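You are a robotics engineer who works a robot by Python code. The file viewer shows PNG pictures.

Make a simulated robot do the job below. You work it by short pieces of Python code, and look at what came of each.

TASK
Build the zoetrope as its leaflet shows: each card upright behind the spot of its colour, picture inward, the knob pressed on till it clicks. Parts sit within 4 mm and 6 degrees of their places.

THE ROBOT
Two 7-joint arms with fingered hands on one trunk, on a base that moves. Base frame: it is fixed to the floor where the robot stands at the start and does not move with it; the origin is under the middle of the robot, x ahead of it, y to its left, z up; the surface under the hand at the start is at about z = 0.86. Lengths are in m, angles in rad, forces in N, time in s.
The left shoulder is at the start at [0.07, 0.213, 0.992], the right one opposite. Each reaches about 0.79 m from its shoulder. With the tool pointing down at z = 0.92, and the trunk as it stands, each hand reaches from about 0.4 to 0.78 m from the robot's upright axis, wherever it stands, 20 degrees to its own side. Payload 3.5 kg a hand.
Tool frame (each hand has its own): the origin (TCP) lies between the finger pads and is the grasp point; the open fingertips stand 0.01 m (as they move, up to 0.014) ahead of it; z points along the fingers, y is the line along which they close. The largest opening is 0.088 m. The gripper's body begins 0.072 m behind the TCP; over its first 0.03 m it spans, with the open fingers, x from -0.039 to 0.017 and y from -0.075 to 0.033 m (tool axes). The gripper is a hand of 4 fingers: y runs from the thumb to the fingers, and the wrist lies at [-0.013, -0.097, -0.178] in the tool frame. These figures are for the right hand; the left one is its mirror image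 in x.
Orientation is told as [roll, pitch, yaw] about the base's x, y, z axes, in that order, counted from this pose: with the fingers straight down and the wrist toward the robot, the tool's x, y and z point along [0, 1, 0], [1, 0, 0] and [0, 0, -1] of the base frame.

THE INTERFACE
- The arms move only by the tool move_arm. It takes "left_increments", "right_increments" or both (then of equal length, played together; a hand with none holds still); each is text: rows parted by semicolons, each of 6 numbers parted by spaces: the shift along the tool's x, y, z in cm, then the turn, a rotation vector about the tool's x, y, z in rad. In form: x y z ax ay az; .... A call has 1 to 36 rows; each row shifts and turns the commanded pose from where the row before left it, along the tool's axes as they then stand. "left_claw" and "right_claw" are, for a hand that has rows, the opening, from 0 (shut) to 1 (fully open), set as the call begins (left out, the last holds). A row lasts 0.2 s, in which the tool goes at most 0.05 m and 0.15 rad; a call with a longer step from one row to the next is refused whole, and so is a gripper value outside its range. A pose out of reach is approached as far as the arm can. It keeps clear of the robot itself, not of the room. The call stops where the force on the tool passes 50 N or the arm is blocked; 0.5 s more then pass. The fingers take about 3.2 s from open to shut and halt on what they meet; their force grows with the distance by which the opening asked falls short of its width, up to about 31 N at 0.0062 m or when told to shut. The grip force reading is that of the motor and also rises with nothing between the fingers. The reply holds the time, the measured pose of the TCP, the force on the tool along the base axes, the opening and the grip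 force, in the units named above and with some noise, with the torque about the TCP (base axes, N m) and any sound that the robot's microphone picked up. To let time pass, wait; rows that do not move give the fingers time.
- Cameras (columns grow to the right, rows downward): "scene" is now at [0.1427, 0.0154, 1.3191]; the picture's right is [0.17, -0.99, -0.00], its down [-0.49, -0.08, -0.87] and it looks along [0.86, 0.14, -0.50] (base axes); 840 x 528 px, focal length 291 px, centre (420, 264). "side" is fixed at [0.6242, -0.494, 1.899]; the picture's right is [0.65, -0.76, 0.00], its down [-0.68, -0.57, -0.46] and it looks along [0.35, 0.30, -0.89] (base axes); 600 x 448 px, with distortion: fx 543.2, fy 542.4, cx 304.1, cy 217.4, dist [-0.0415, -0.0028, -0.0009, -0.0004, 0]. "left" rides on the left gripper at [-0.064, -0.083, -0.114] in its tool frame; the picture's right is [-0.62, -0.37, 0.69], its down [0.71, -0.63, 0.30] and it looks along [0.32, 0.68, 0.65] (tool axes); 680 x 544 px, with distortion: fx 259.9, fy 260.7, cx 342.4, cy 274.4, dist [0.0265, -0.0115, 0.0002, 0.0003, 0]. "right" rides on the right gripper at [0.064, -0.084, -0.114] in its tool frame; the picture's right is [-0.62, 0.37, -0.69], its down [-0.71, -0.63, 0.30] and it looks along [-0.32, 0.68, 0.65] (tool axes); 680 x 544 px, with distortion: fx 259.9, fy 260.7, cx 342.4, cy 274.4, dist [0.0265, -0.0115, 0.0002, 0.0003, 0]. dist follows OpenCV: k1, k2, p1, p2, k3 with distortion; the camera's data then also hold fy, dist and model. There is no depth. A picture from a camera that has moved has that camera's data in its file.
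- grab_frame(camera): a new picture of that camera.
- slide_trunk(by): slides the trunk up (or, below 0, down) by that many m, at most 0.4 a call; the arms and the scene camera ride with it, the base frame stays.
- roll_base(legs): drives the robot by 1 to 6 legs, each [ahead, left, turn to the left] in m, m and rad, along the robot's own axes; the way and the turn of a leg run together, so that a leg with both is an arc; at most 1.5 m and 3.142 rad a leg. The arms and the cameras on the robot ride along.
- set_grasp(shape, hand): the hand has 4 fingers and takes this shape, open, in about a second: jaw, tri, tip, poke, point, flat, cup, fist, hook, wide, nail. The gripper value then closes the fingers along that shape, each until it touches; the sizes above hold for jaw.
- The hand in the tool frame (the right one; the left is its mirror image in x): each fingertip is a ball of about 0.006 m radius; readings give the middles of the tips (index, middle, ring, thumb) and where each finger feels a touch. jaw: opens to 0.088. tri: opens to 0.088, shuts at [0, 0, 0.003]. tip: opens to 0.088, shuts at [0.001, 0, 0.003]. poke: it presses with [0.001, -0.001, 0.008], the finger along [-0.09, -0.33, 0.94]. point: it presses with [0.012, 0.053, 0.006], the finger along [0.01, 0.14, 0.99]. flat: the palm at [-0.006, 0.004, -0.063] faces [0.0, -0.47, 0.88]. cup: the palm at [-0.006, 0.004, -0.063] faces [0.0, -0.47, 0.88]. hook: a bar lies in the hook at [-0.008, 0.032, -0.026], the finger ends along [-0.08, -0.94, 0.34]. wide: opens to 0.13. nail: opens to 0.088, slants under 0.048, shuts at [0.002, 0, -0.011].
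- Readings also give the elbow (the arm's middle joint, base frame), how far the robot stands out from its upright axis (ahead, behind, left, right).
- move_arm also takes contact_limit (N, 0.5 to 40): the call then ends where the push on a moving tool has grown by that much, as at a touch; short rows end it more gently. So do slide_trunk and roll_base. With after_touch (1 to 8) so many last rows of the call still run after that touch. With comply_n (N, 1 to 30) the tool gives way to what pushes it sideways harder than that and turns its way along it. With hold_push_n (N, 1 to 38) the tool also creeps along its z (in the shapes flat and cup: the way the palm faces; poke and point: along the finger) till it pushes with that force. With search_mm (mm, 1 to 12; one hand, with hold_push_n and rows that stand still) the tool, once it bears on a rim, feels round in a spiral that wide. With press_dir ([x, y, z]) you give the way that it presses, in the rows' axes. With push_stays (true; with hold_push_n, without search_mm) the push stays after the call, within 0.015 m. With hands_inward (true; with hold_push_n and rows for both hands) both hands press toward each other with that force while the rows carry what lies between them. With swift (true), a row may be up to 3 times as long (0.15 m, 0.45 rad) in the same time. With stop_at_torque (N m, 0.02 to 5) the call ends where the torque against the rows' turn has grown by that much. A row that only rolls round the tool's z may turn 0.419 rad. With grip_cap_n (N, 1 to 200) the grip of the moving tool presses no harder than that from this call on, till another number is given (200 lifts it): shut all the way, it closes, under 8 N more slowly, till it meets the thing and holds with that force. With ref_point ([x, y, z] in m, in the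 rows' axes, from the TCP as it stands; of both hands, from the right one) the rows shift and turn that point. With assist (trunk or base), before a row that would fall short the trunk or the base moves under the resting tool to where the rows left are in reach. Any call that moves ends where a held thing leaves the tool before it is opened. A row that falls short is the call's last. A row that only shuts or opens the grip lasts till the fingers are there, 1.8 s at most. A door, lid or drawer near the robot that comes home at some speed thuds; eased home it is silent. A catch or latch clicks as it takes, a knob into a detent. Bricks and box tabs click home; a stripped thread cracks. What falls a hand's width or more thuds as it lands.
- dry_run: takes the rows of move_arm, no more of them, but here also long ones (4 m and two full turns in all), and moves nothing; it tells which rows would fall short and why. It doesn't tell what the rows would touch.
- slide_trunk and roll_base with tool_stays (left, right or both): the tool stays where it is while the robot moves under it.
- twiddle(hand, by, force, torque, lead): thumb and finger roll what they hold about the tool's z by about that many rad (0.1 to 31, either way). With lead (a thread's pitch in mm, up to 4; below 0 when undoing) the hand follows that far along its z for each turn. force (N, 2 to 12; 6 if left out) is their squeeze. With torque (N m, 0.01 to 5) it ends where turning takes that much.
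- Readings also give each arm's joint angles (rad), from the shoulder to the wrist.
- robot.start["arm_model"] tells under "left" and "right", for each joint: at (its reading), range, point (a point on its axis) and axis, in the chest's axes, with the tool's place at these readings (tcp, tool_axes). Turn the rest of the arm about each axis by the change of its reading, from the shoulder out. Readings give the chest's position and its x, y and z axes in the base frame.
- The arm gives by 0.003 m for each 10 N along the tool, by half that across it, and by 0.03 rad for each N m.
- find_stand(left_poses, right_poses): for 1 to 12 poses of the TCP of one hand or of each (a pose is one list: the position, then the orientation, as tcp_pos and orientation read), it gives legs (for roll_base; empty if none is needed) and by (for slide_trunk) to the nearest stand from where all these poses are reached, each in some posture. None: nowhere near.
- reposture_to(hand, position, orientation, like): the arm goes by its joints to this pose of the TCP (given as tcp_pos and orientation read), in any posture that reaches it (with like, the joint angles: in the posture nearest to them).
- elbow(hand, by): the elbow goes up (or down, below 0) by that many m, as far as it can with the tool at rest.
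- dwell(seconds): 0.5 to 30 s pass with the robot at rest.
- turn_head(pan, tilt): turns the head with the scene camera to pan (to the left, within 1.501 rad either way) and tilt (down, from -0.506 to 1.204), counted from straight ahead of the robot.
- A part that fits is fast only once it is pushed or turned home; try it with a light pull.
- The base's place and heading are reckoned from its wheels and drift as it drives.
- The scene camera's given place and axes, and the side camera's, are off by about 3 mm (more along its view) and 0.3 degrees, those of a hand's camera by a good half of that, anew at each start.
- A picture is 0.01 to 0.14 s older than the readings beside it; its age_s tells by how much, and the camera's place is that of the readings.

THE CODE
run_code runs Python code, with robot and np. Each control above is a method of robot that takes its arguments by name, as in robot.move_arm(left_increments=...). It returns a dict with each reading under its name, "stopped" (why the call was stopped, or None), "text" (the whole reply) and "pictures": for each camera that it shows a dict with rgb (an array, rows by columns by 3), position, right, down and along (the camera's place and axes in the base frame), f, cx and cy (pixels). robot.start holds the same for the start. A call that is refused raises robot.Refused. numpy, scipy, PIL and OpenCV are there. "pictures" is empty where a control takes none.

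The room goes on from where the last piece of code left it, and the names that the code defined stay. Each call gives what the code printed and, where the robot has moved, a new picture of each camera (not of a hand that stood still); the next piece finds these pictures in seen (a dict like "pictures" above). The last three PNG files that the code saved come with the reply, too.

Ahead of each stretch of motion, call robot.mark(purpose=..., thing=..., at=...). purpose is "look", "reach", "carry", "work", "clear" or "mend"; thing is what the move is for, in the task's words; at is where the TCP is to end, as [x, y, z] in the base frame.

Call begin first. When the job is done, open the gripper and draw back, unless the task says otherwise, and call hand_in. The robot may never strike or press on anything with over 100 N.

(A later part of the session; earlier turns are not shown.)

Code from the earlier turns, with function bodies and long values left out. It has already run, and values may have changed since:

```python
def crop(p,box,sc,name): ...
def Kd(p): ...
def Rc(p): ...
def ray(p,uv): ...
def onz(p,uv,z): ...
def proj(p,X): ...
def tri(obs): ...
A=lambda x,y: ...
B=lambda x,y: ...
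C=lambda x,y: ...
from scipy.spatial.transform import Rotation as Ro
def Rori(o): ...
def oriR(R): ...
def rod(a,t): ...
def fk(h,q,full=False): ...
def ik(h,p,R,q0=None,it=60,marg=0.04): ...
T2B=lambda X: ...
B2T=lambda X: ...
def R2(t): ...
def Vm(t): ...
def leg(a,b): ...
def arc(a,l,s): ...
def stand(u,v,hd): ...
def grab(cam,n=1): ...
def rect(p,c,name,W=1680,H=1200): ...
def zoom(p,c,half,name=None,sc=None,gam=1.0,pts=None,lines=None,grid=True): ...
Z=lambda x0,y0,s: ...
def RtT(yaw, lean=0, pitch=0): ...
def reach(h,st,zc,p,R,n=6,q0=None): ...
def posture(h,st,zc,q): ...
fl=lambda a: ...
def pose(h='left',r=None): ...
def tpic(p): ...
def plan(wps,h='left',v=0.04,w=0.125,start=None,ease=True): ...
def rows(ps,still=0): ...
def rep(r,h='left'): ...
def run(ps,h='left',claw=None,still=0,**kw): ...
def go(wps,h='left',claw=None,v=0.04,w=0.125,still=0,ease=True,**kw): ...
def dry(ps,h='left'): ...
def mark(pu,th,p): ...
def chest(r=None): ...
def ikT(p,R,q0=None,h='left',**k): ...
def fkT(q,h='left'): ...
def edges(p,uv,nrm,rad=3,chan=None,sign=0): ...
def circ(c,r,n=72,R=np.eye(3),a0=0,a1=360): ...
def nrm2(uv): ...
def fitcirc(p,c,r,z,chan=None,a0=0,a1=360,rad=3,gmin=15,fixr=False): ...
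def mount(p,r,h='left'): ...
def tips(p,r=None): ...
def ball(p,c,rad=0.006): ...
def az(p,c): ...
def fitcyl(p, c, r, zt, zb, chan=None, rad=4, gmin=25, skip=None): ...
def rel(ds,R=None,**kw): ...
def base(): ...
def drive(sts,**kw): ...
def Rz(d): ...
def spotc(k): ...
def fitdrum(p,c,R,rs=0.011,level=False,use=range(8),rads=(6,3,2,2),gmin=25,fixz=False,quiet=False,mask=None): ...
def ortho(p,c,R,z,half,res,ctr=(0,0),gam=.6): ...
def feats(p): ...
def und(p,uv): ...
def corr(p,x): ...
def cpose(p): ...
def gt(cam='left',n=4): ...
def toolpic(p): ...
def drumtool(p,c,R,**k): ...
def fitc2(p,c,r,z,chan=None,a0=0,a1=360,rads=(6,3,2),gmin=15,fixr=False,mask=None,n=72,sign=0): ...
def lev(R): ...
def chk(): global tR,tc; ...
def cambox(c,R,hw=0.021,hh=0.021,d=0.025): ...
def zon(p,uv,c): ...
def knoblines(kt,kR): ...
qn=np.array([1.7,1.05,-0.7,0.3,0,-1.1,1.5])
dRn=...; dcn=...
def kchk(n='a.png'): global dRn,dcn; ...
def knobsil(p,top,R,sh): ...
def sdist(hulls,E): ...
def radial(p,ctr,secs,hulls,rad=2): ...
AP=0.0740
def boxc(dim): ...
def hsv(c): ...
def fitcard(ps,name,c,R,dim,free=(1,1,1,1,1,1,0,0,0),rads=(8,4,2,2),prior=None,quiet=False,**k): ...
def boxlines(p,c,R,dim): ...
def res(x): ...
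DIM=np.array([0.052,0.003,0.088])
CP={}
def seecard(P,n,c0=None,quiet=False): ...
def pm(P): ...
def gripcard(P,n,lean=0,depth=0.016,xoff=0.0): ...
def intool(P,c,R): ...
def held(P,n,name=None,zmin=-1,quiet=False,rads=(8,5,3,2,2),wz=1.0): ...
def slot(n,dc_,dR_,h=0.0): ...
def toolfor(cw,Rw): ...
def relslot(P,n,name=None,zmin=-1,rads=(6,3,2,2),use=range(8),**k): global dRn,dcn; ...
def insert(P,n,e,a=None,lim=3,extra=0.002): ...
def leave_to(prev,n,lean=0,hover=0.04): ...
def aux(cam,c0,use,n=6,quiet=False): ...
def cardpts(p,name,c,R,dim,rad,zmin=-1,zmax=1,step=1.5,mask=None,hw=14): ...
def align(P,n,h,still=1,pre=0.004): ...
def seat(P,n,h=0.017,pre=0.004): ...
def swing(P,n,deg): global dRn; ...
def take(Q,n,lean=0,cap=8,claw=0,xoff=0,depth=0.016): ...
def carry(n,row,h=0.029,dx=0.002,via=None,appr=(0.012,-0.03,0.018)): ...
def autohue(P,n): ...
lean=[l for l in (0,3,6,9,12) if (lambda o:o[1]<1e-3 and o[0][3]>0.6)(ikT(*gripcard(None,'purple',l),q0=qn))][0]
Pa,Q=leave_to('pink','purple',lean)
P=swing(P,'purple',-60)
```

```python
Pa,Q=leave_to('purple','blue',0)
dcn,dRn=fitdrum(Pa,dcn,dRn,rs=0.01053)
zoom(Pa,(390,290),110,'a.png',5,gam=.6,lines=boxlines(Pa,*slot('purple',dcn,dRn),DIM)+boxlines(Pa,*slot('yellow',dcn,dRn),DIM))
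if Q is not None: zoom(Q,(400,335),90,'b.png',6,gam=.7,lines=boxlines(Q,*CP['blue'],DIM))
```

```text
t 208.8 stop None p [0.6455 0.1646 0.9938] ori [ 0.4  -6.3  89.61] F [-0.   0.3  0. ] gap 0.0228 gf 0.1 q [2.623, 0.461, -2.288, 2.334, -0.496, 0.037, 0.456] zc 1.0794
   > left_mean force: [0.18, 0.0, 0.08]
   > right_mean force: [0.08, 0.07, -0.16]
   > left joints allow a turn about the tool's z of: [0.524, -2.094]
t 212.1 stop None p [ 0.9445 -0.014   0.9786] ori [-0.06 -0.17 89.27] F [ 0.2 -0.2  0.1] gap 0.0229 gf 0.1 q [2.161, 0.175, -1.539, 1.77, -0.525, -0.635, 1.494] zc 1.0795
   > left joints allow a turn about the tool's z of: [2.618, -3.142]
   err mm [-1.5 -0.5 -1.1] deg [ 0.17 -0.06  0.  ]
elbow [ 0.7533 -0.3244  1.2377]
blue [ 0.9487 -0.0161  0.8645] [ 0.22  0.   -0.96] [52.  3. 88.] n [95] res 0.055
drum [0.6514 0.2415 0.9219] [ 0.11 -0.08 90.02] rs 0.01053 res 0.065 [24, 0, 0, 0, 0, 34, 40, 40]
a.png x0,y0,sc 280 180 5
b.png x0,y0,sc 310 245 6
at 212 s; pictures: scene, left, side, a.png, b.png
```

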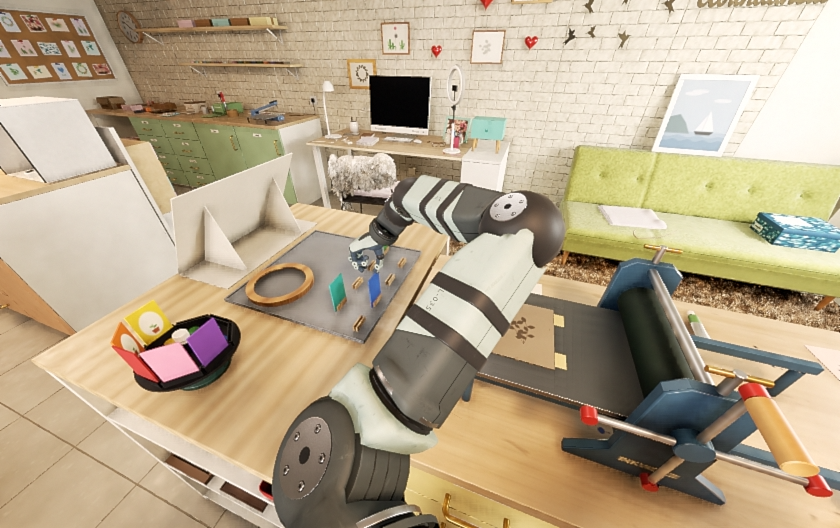

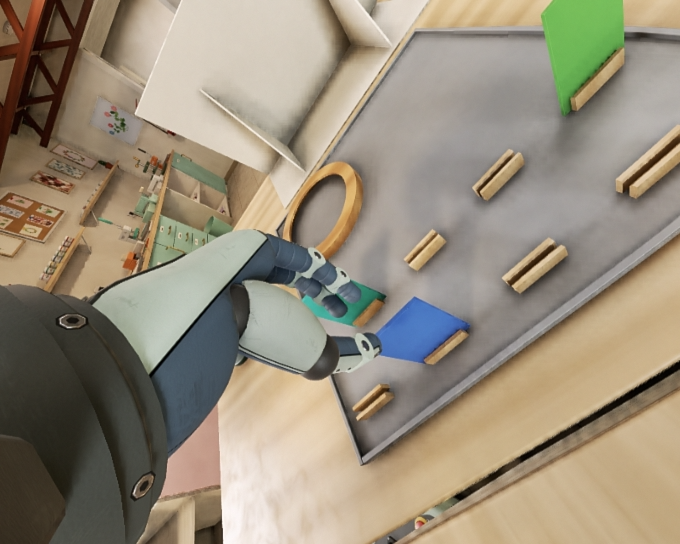

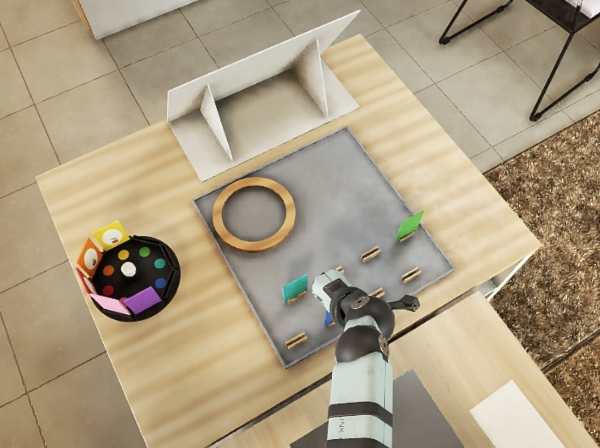

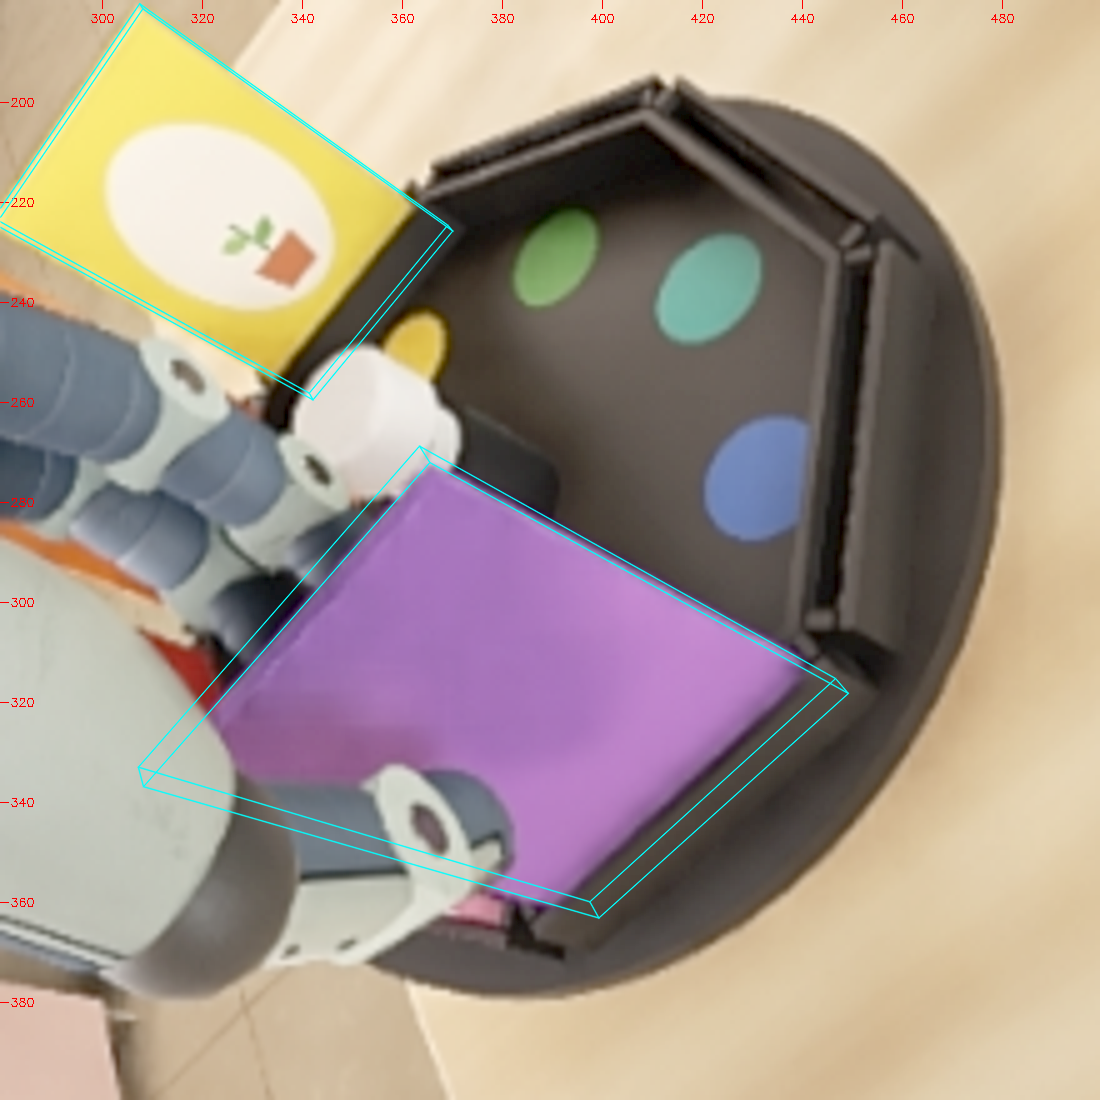

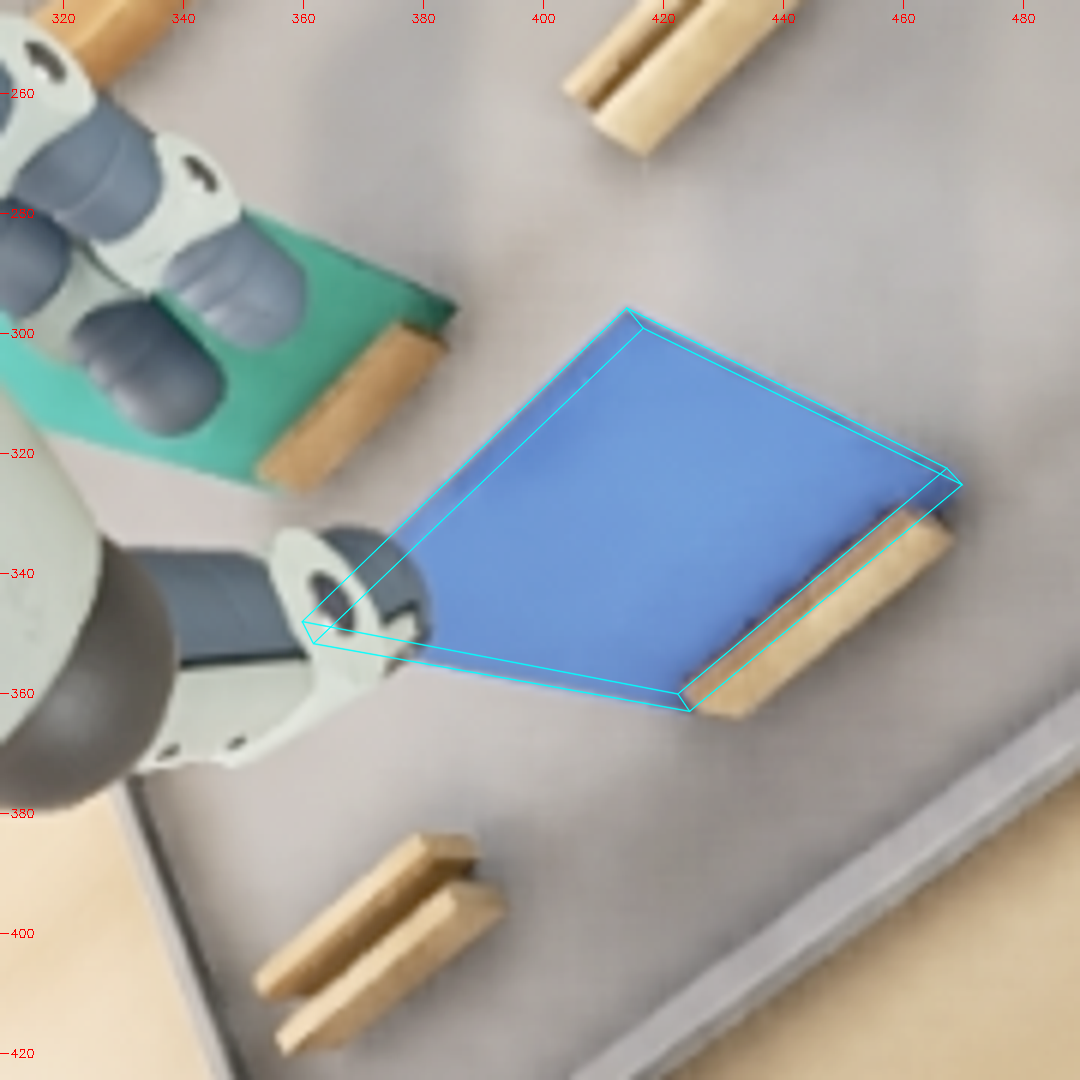

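```python
r=take(Q,'blue',0)
P=carry('blue',2)
autohue(P,'blue');e,a=relslot(P,'blue','a.png')
```

```text
to grip [ 0.0051 -0.002  -0.0398]
t 213.5 stop None p [ 0.9516 -0.0152  0.9376] ori [-0.06 -0.17 89.27] F [-0.6  0.4 -0.1] gap 0.0229 gf 0.0 q [2.1, 0.213, -1.45, 1.772, -0.489, -0.564, 1.545] zc 1.0795
   > left joints allow a turn about the tool's z of: [2.618, -3.142]
   err mm [ 2.9  0.6 -1.9] deg [ 0.17 -0.06  0.22]
blue [ 0.9495 -0.0144  0.8649] [ 0.63  0.   -0.77] [52.  3. 88.] n [90] res 0.06
left [-0.0018 -0.001   0.0014]
t 216.5 stop None p [ 0.9518 -0.0159  0.9382] ori [-0.   -0.23 89.21] F [-0.7 -0.4  0.9] gap 0.0 gf 8.2 q [2.1, 0.213, -1.449, 1.768, -0.489, -0.567, 1.546] zc 1.0795
   > left_mean force: [0.44, 0.08, 0.38]
   > left_touch: [[-0.0076, -0.001, 0.0027], [0.0075, -0.0004, 0.0019], -, [0.0004, -0.0046, 0.0028]]
   > right_mean force: [0.12, -0.26, 0.28]
   > left joints allow a turn about the tool's z of: [2.618, -3.142]
   err mm [0.2 0.3 0.6] deg [ 0.06  0.06 -0.06]
[[-0.0068, 0.0018, 0.0028], [0.007, 0.0038, 0.0016], [0.0208, -0.0037, -0.0553], [0.0003, -0.0082, 0.0034]]
held blue bottom [ 2.39 -0.75 73.98] grip pt [ 0.91 -1.23  3.39] rot [ 0.13 -0.34  2.  ] n 102
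t 220.0 stop None p [0.7069 0.1932 1.0225] ori [  0.11  -2.46 134.82] F [-0.2  0.2 -0.7] gap 0.0 gf 7.9 q [2.463, 0.606, -2.065, 1.796, -0.363, -0.78, 1.438] zc 1.0806
   > left_touch: [[-0.0061, -0.0012, 0.0037], [0.0086, -0.0002, 0.0036], -, [0.0001, -0.0038, 0.0028]]
   > left joints allow a turn about the tool's z of: [1.571, -1.222]
   err mm [ 1.6  0.3 -1.9] deg [-0.2   0.11 -0.16]
elbow [ 0.762  -0.1752  1.2664]
hue blue 217.75862 [0.6203 0.7333]
drum [0.6489 0.2388 0.9241] [-0.11  0.   89.96] rs 0.01059 res 0.067 [40, 29, 1, 0, 5, 8, 40, 40]
held blue bottom [ 2.   -3.8  73.53] grip pt [ 0.69 -0.75  3.  ] rot [ 2.98 -0.51  1.42] n 165
card in slot frame mm [ 5.82  1.6  26.37] deg [ 0.08 -0.29 -1.42]
a.png x0,y0,sc 325 260 7
at 220 s; pictures: scene, left, side, a.png
```

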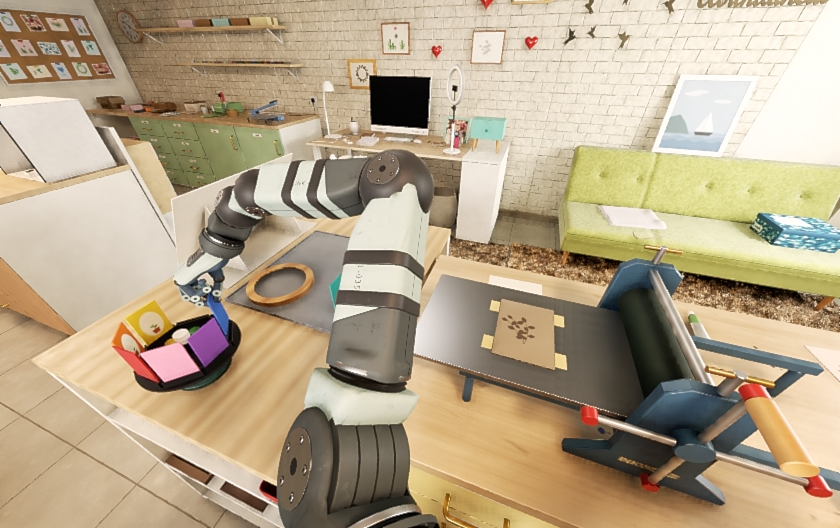

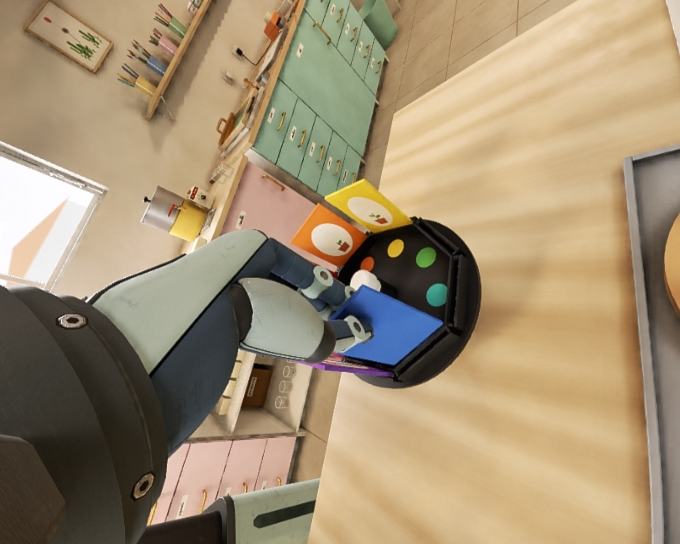

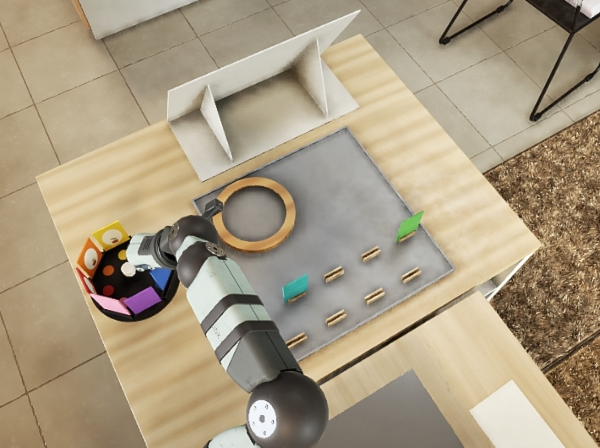

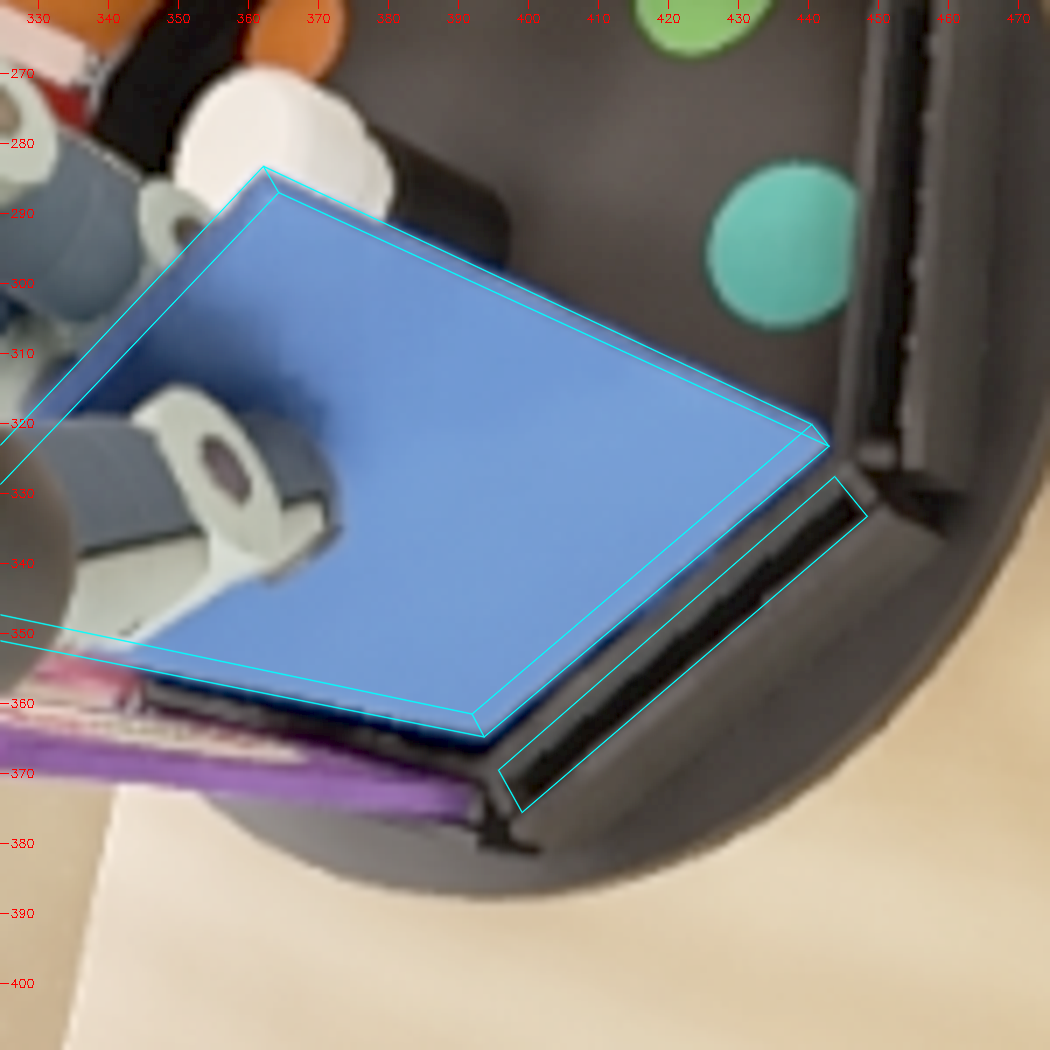

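```python
P=seat(P,'blue',0.0175)
```

```text
t 221.0 stop None p [0.7028 0.1882 1.0146] ori [  0.4   -2.06 136.25] F [-1.1  1.  -0.5] gap 0.0 gf 7.4 q [2.459, 0.606, -2.047, 1.813, -0.356, -0.782, 1.457] zc 1.0806
   > left_touch: [[-0.0072, -0.0014, 0.0044], [0.008, -0.0002, 0.0027], -, [0.0005, -0.0034, 0.0027]]
   > left joints allow a turn about the tool's z of: [1.571, -1.047]
   err mm [-0.2 -0.5 -0.7] deg [-0.22 -0.31 -0.09]
drum [0.6494 0.2398 0.9221] [ 0.31  0.07 90.03] rs 0.01061 res 0.067 [40, 29, 6, 0, 4, 0, 40, 40]
held blue bottom [ 1.95 -3.77 73.78] grip pt [ 0.72 -0.55  3.25] rot [ 3.12 -0.59  1.55] n 163
card in slot frame mm [ 0.42 -1.06 19.18] deg [-0.78  0.08 -0.4 ]
a.png x0,y0,sc 325 260 7
t 224.0 stop None p [0.7032 0.1874 0.9947] ori [  0.29  -2.18 136.13] F [-0.5 -0.8  1.9] gap 0.0 gf 7.7 q [2.445, 0.63, -2.002, 1.843, -0.337, -0.73, 1.475] zc 1.0807
   > left_touch: [[-0.0074, -0.0012, 0.0035], [0.0074, -0.0001, 0.0034], -, [0.0006, -0.003, 0.0031]]
   > left joints allow a turn about the tool's z of: [1.571, -1.047]
   err mm [ 0.9 -1.2  0.5] deg [ 0.16  0.   -0.12]
drum [0.6494 0.2396 0.9221] [ 1.2   1.04 89.46] rs 0.0106 res 0.082 [40, 27, 4, 8, 0, 0, 40, 40]
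held blue bottom [ 2.34 -3.06 73.5 ] grip pt [ 0.99 -0.38  2.95] rot [ 2.69 -0.49  1.89] n 101
card in slot frame mm [-0.58 -0.42  0.08] deg [-1.66  0.1  -0.19]
b.png x0,y0,sc 325 260 7
at 224 s; pictures: scene, left, side, a.png, b.png
```

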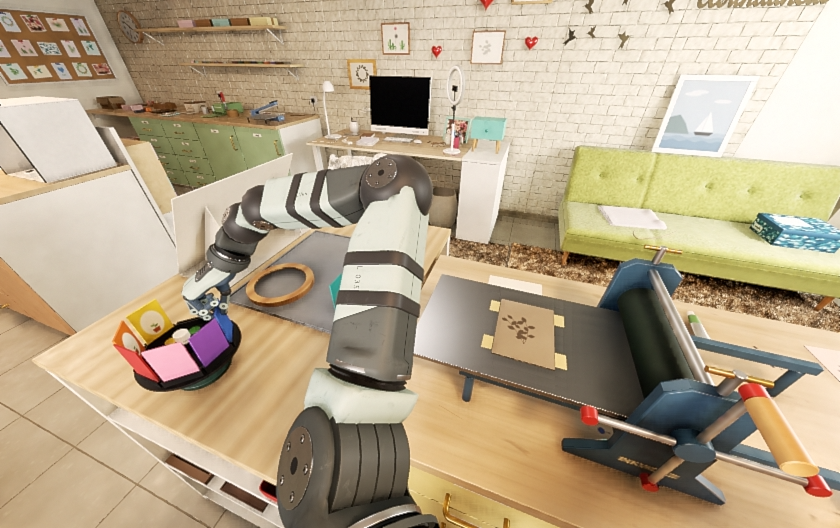

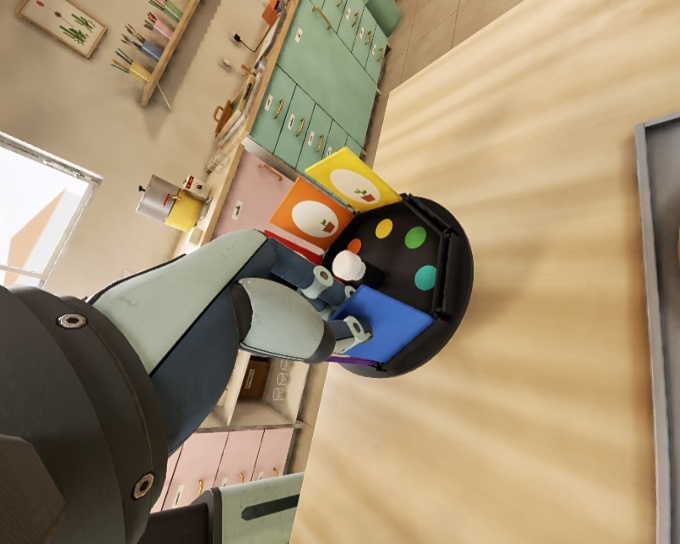

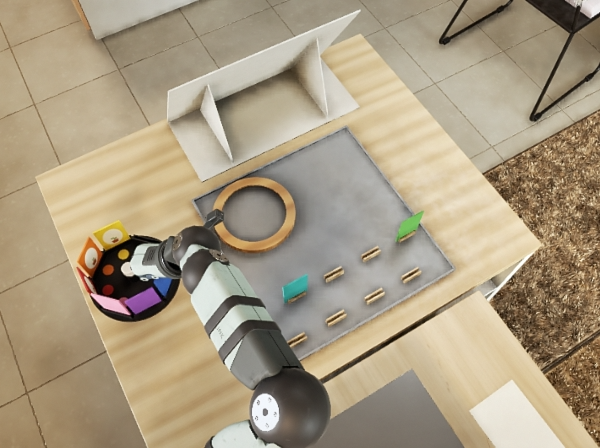

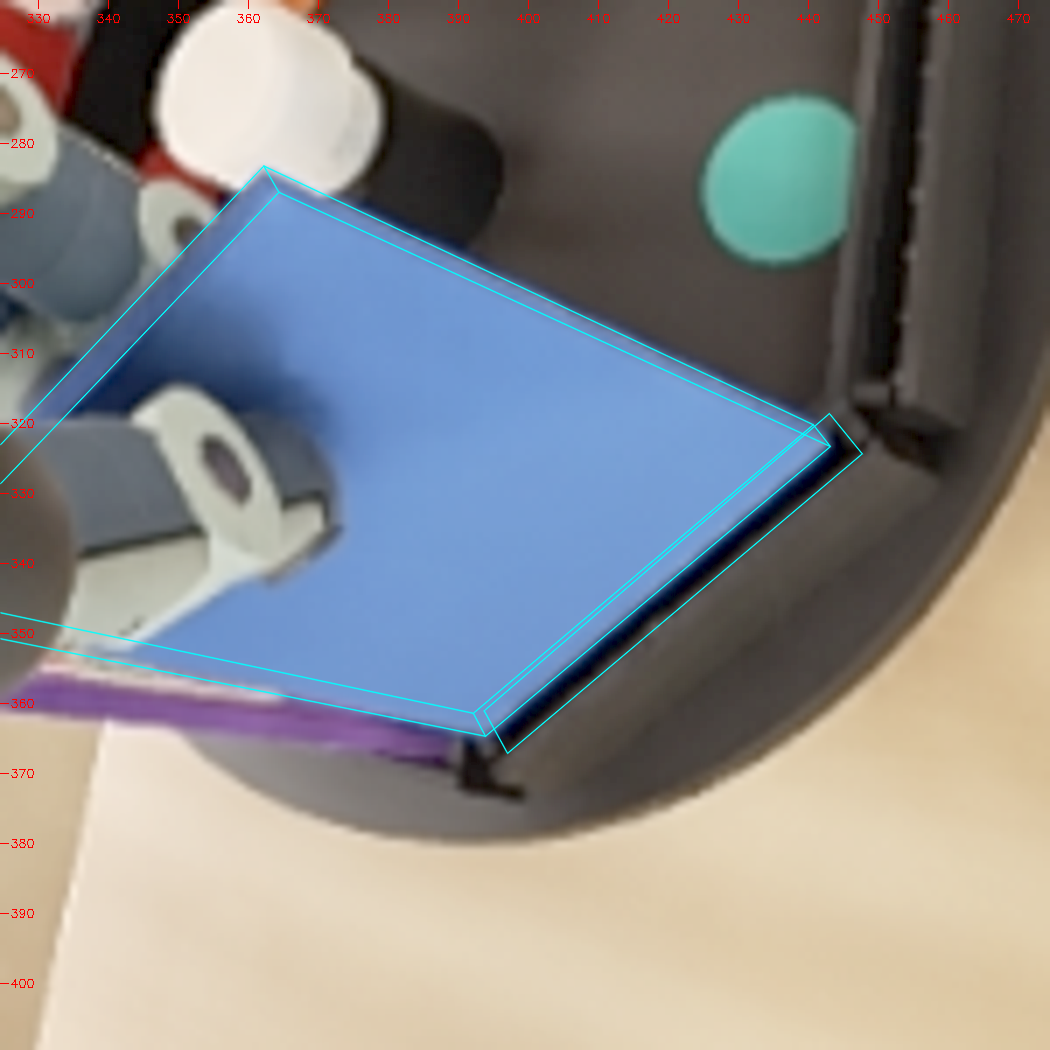

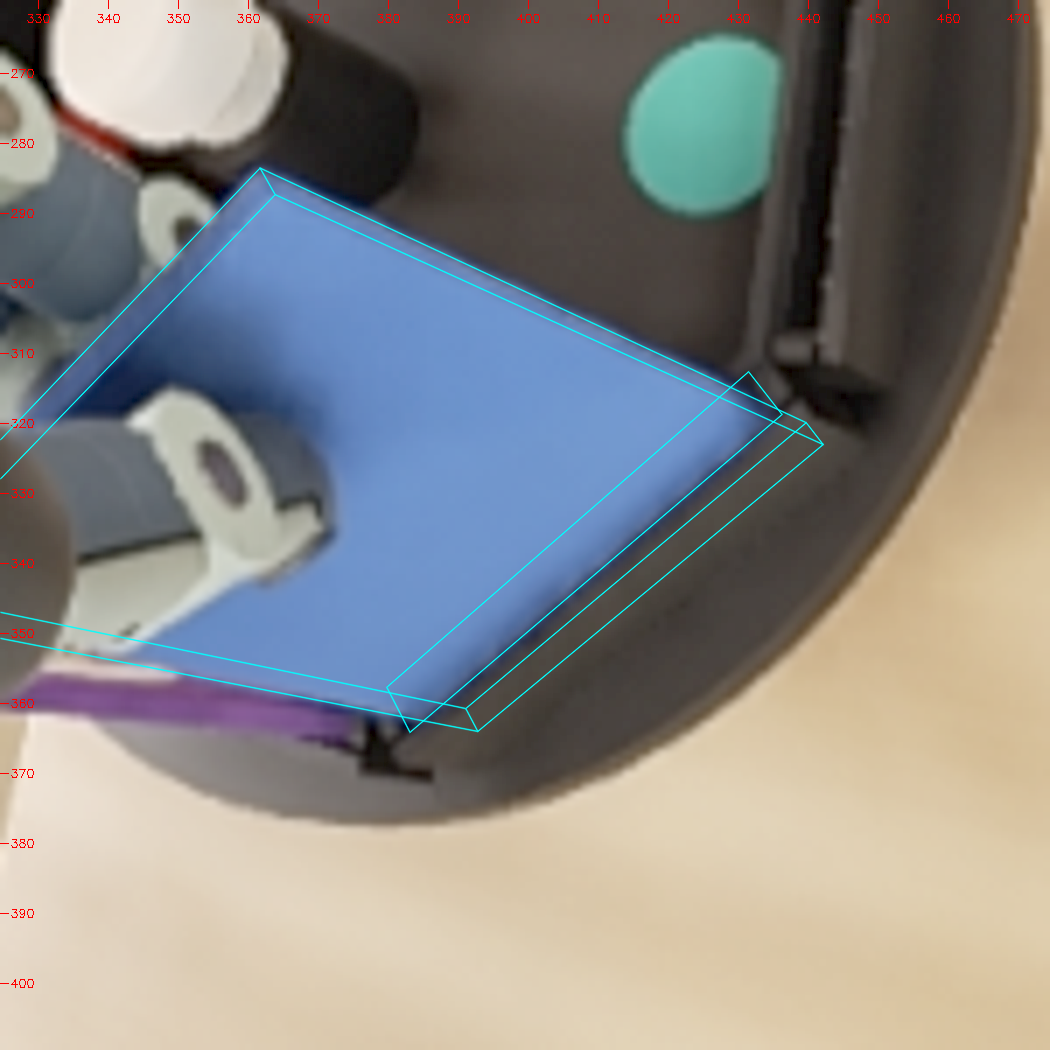

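```python
print(CP['green'][0],CP['teal'][0])
o=seecard(Q,'green');print(o[0])
for l in (0,10,15,20,24,28,32):
    g,Rn=gripcard(None,'green',l);print(l,ikT(g,Rn,q0=qn))
for yaw in (165,175,185):
  for l in (20,28):
    a_=np.radians(yaw+180);g=dcn+[AP*np.cos(a_),AP*np.sin(a_),0.075];print(yaw,l,ikT(g,RtT(yaw,l,3)),ikT(g+[0,0,0.04],RtT(yaw,l,3)))
```

```text
[1.1729 0.0631 0.8635] [0.9049 0.0681 0.8643]
green [1.1735 0.0608 0.8645] [-0.14 -0.   -0.81] [52.  3. 88.] n [90] res 0.059
[1.1735 0.0608 0.8645]
0 (array([ 1.8811,  0.9788, -0.8992,  0.2898,  0.0353, -1.1624,  1.3108]), np.float64(0.04731721372132449))
10 (array([ 1.8627,  1.0065, -0.8467,  0.2634,  0.0208, -1.0967,  1.4007]), np.float64(0.021273542624825344))
15 (array([ 1.8141,  1.0394, -0.798 ,  0.1957, -0.0002, -1.0883,  1.4599]), np.float64(0.010243262265779643))
20 (array([ 1.7978,  1.0496, -0.7631,  0.1826,  0.0216, -1.0539,  1.4804]), np.float64(0.00019211044785373424))
24 (array([ 2.0289,  0.9373, -0.7509,  0.538 ,  0.2877, -0.7836,  1.2667]), np.float64(0.0001049561033002756))
28 (array([ 2.1329,  0.8965, -0.7897,  0.7076,  0.2932, -0.6254,  1.3026]), np.float64(3.922292920652247e-05))
32 (array([ 2.2065,  0.8771, -0.7945,  0.8248,  0.3157, -0.4885,  1.3211]), np.float64(9.715100494322273e-06))
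165 20 (array([ 2.4669,  0.689 , -1.8778,  1.6938, -0.127 , -0.8738,  2.0613]), np.float64(1.649068175902222e-05)) (array([ 2.4916,  0.6442, -1.9605,  1.6497, -0.1535, -0.9581,  2.0143]), np.float64(1.4264765243241437e-05))
165 28 (array([ 2.401 ,  0.6457, -1.8215,  1.7954, -0.0765, -0.732 ,  2.1455]), np.float64(3.367527378856343e-05)) (array([ 2.4242,  0.5986, -1.9103,  1.757 , -0.1056, -0.8139,  2.0908]), np.float64(2.3173913616950776e-05))
175 20 (array([ 2.5323,  0.7789, -1.8894,  1.5241, -0.086 , -1.065 ,  2.1747]), np.float64(0.00019030609961054678)) (array([ 2.5586,  0.7359, -1.9671,  1.479 , -0.1059, -1.1461,  2.1279]), np.float64(0.0001887302122820568))
175 28 (array([ 2.4441,  0.7374, -1.8231,  1.6242, -0.0359, -0.9346,  2.2526]), np.float64(2.5297196540941533e-06)) (array([ 2.4684,  0.6926, -1.9076,  1.587 , -0.06  , -1.0104,  2.2002]), np.float64(0.0001929210823833549))
185 20 (array([ 2.6254,  0.8788, -1.9277,  1.3376, -0.0437, -1.2586,  2.2758]), np.float64(2.245605212186164e-05)) (array([ 2.6519,  0.838 , -2.0011,  1.2896, -0.0566, -1.3384,  2.2272]), np.float64(2.558536399778102e-05))
185 28 (array([ 2.5087,  0.8411, -1.8481,  1.4389,  0.0023, -1.1367,  2.3468]), np.float64(1.740563102756272e-05)) (array([ 2.5354,  0.7994, -1.93  ,  1.3986, -0.016 , -1.211 ,  2.2949]), np.float64(1.889246382981072e-05))
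at 224 s; pictures: none, as the robot has not moved
```

```python
def swing(P,n,deg,dz=0):
    global dRn
    t,Rt=cpose(P);k=int(np.ceil(abs(np.radians(deg))/0.095))+2;w=np.minimum(1,np.minimum(np.arange(k)+1,k-np.arange(k))/3);A_=np.r_[0,np.cumsum(w)/w.sum()*deg]
    ps=[(dcn+Rz(x)@(t-dcn)+[0,0,dz*(i>0)]+np.array([0.001,0.0015,0])*x/deg,Rz(x)@Rt) for i,x in enumerate(A_)]
    d=robot.dry_run(left_increments=rows(ps+[(ps[-1][0]+[0,0,.04],ps[-1][1])]))
    if 'every row' not in d['text']:print(d['text']);return P
    mark('work','drum',ps[-1][0]);r=run(ps,still=1,contact_limit=4)
    done=np.degrees(Ro.from_matrix(pose()[1]@Rt.T).as_rotvec()[2]);dRn=Rz(done)@lev(dRn)@dRn
    P=gt();relslot(P,n,'a.png',zmin=0.017);return P
P=swing(P,'blue',-50,0.0015)
```

```text
t 227.2 stop None p [0.6464 0.166  0.9948] ori [ 0.52 -2.41 86.34] F [ 0.2 -1.   0.9] gap 0.0 gf 8.5 q [2.639, 0.511, -2.377, 2.279, -0.634, -0.038, 0.387] zc 1.0801
   > left_touch: [[-0.0071, -0.0003, 0.0039], [0.0078, -0.0004, 0.0012], -, [-0.0007, -0.003, 0.0035]]
   > left joints allow a turn about the tool's z of: [0.349, -2.094]
   err mm [ 0.9 -1.2 -0.4] deg [0.27 0.14 0.23]
drum [0.6515 0.2407 0.9233] [ 0.78 -0.71 40.34] rs 0.01059 res 0.069 [40, 27, 5, 6, 0, 0, 39, 40]
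held blue bottom [ 1.38 -2.07 73.82] grip pt [ 0.98 -0.08  3.23] rot [ 2.1  -1.24  0.78] n 106
card in slot frame mm [-0.92  0.18 -0.71] deg [-0.08  0.03  0.33]
a.png x0,y0,sc 325 260 7
at 227 s; pictures: scene, left, side, a.png
```

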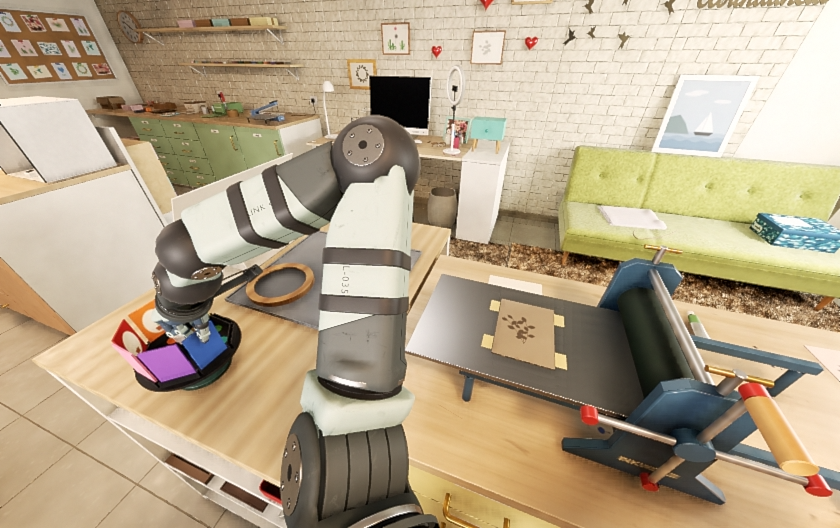

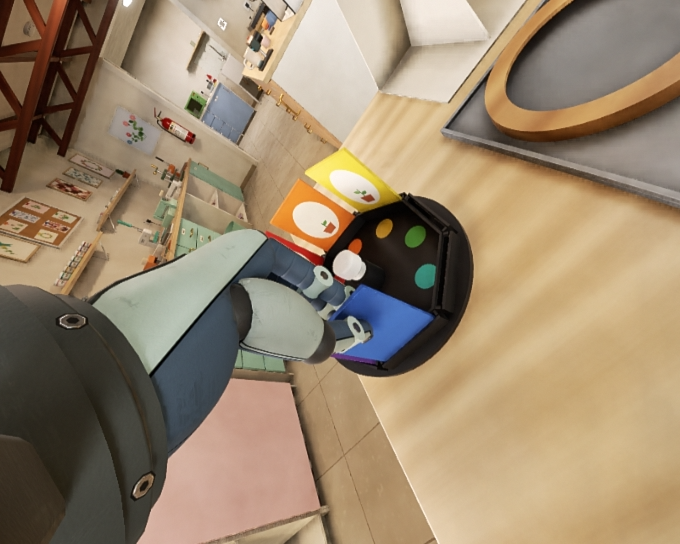

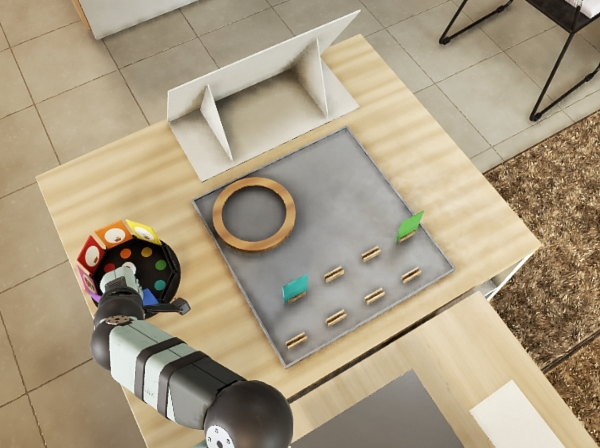

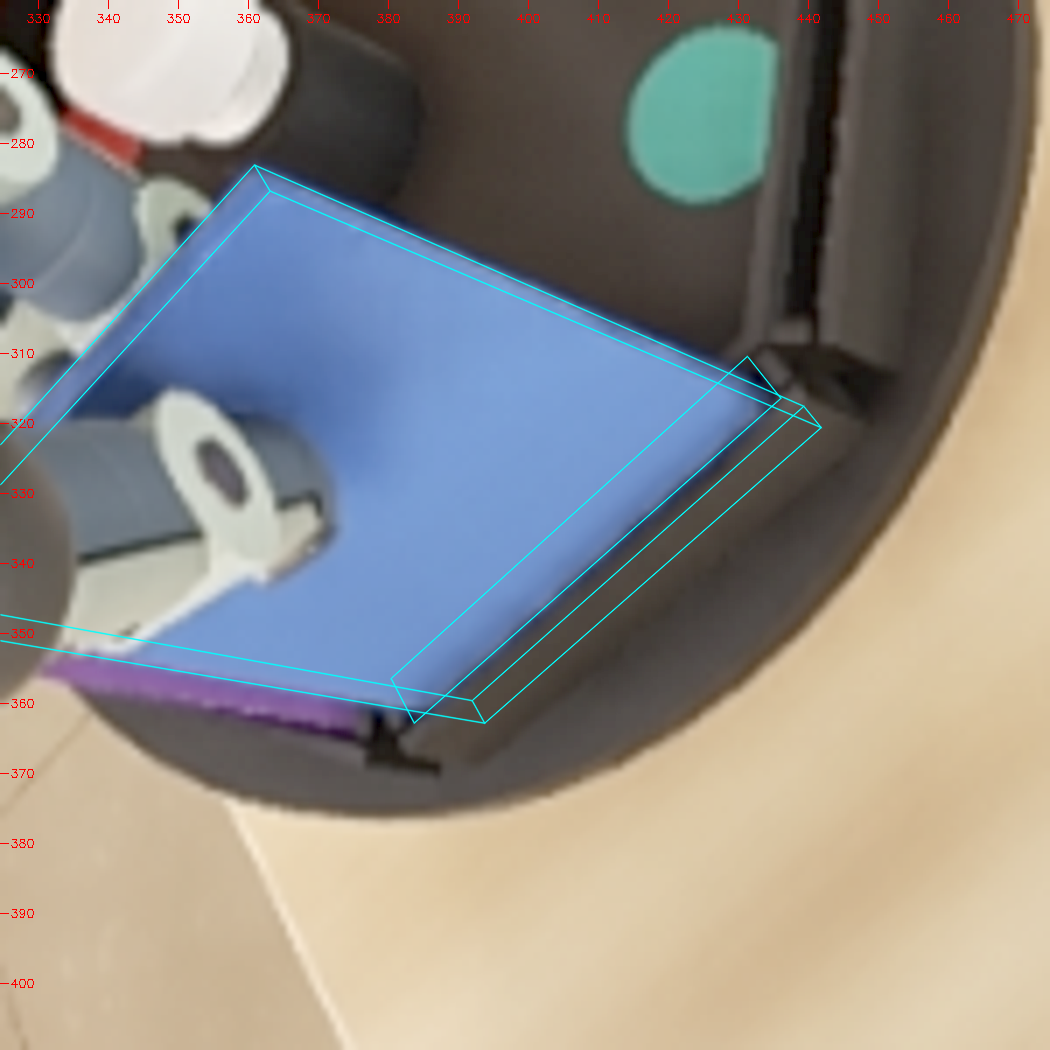

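```python
Pring1=P
Pa,Q=leave_to('blue','green',27)
dcn,dRn=fitdrum(Pa,dcn,dRn,rs=0.01053)
zoom(Pa,(380,270),120,'a.png',4,gam=.6,lines=sum([boxlines(Pa,*slot(n,dcn,dRn),DIM) for n in ('blue','yellow','orange')],[]))
if Q is not None: zoom(Q,(400,335),90,'b.png',6,gam=.7,lines=boxlines(Q,*CP['green'],DIM))
```

```text
t 228.9 stop None p [0.645  0.165  0.9937] ori [ 0.63 -2.41 86.4 ] F [0.4 0.8 0.6] gap 0.0222 gf 0.0 q [2.639, 0.511, -2.375, 2.279, -0.632, -0.037, 0.389] zc 1.0801
   > left_mean force: [0.08, -0.06, 0.92]
   > right_mean force: [-0.09, -0.19, -0.11]
   > left joints allow a turn about the tool's z of: [0.349, -2.094]
t 233.6 stop None p [1.1691 0.0599 0.9844] ori [-27.04   0.06  88.98] F [ 0.1  0.8 -0.5] gap 0.0222 gf 0.0 q [2.138, 0.803, -1.265, 0.728, -0.295, -0.7, 1.782] zc 1.0807
   > left joints allow a turn about the tool's z of: [1.92, -0.175]
   err mm [-0.1 -1.6  5.2] deg [-0.06 -0.04 -0.21]
elbow [ 0.8128 -0.164   1.1717]
green [1.1735 0.0614 0.8648] [ 0.23  0.   -1.08] [52.  3. 88.] n [65] res 0.072
drum [0.6505 0.2408 0.9218] [ 0.09 -0.09 40.38] rs 0.01058 res 0.061 [40, 26, 0, 3, 0, 0, 38, 40]
a.png x0,y0,sc 260 150 4
b.png x0,y0,sc 310 245 6
at 234 s; pictures: scene, left, side, a.png, b.png
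```

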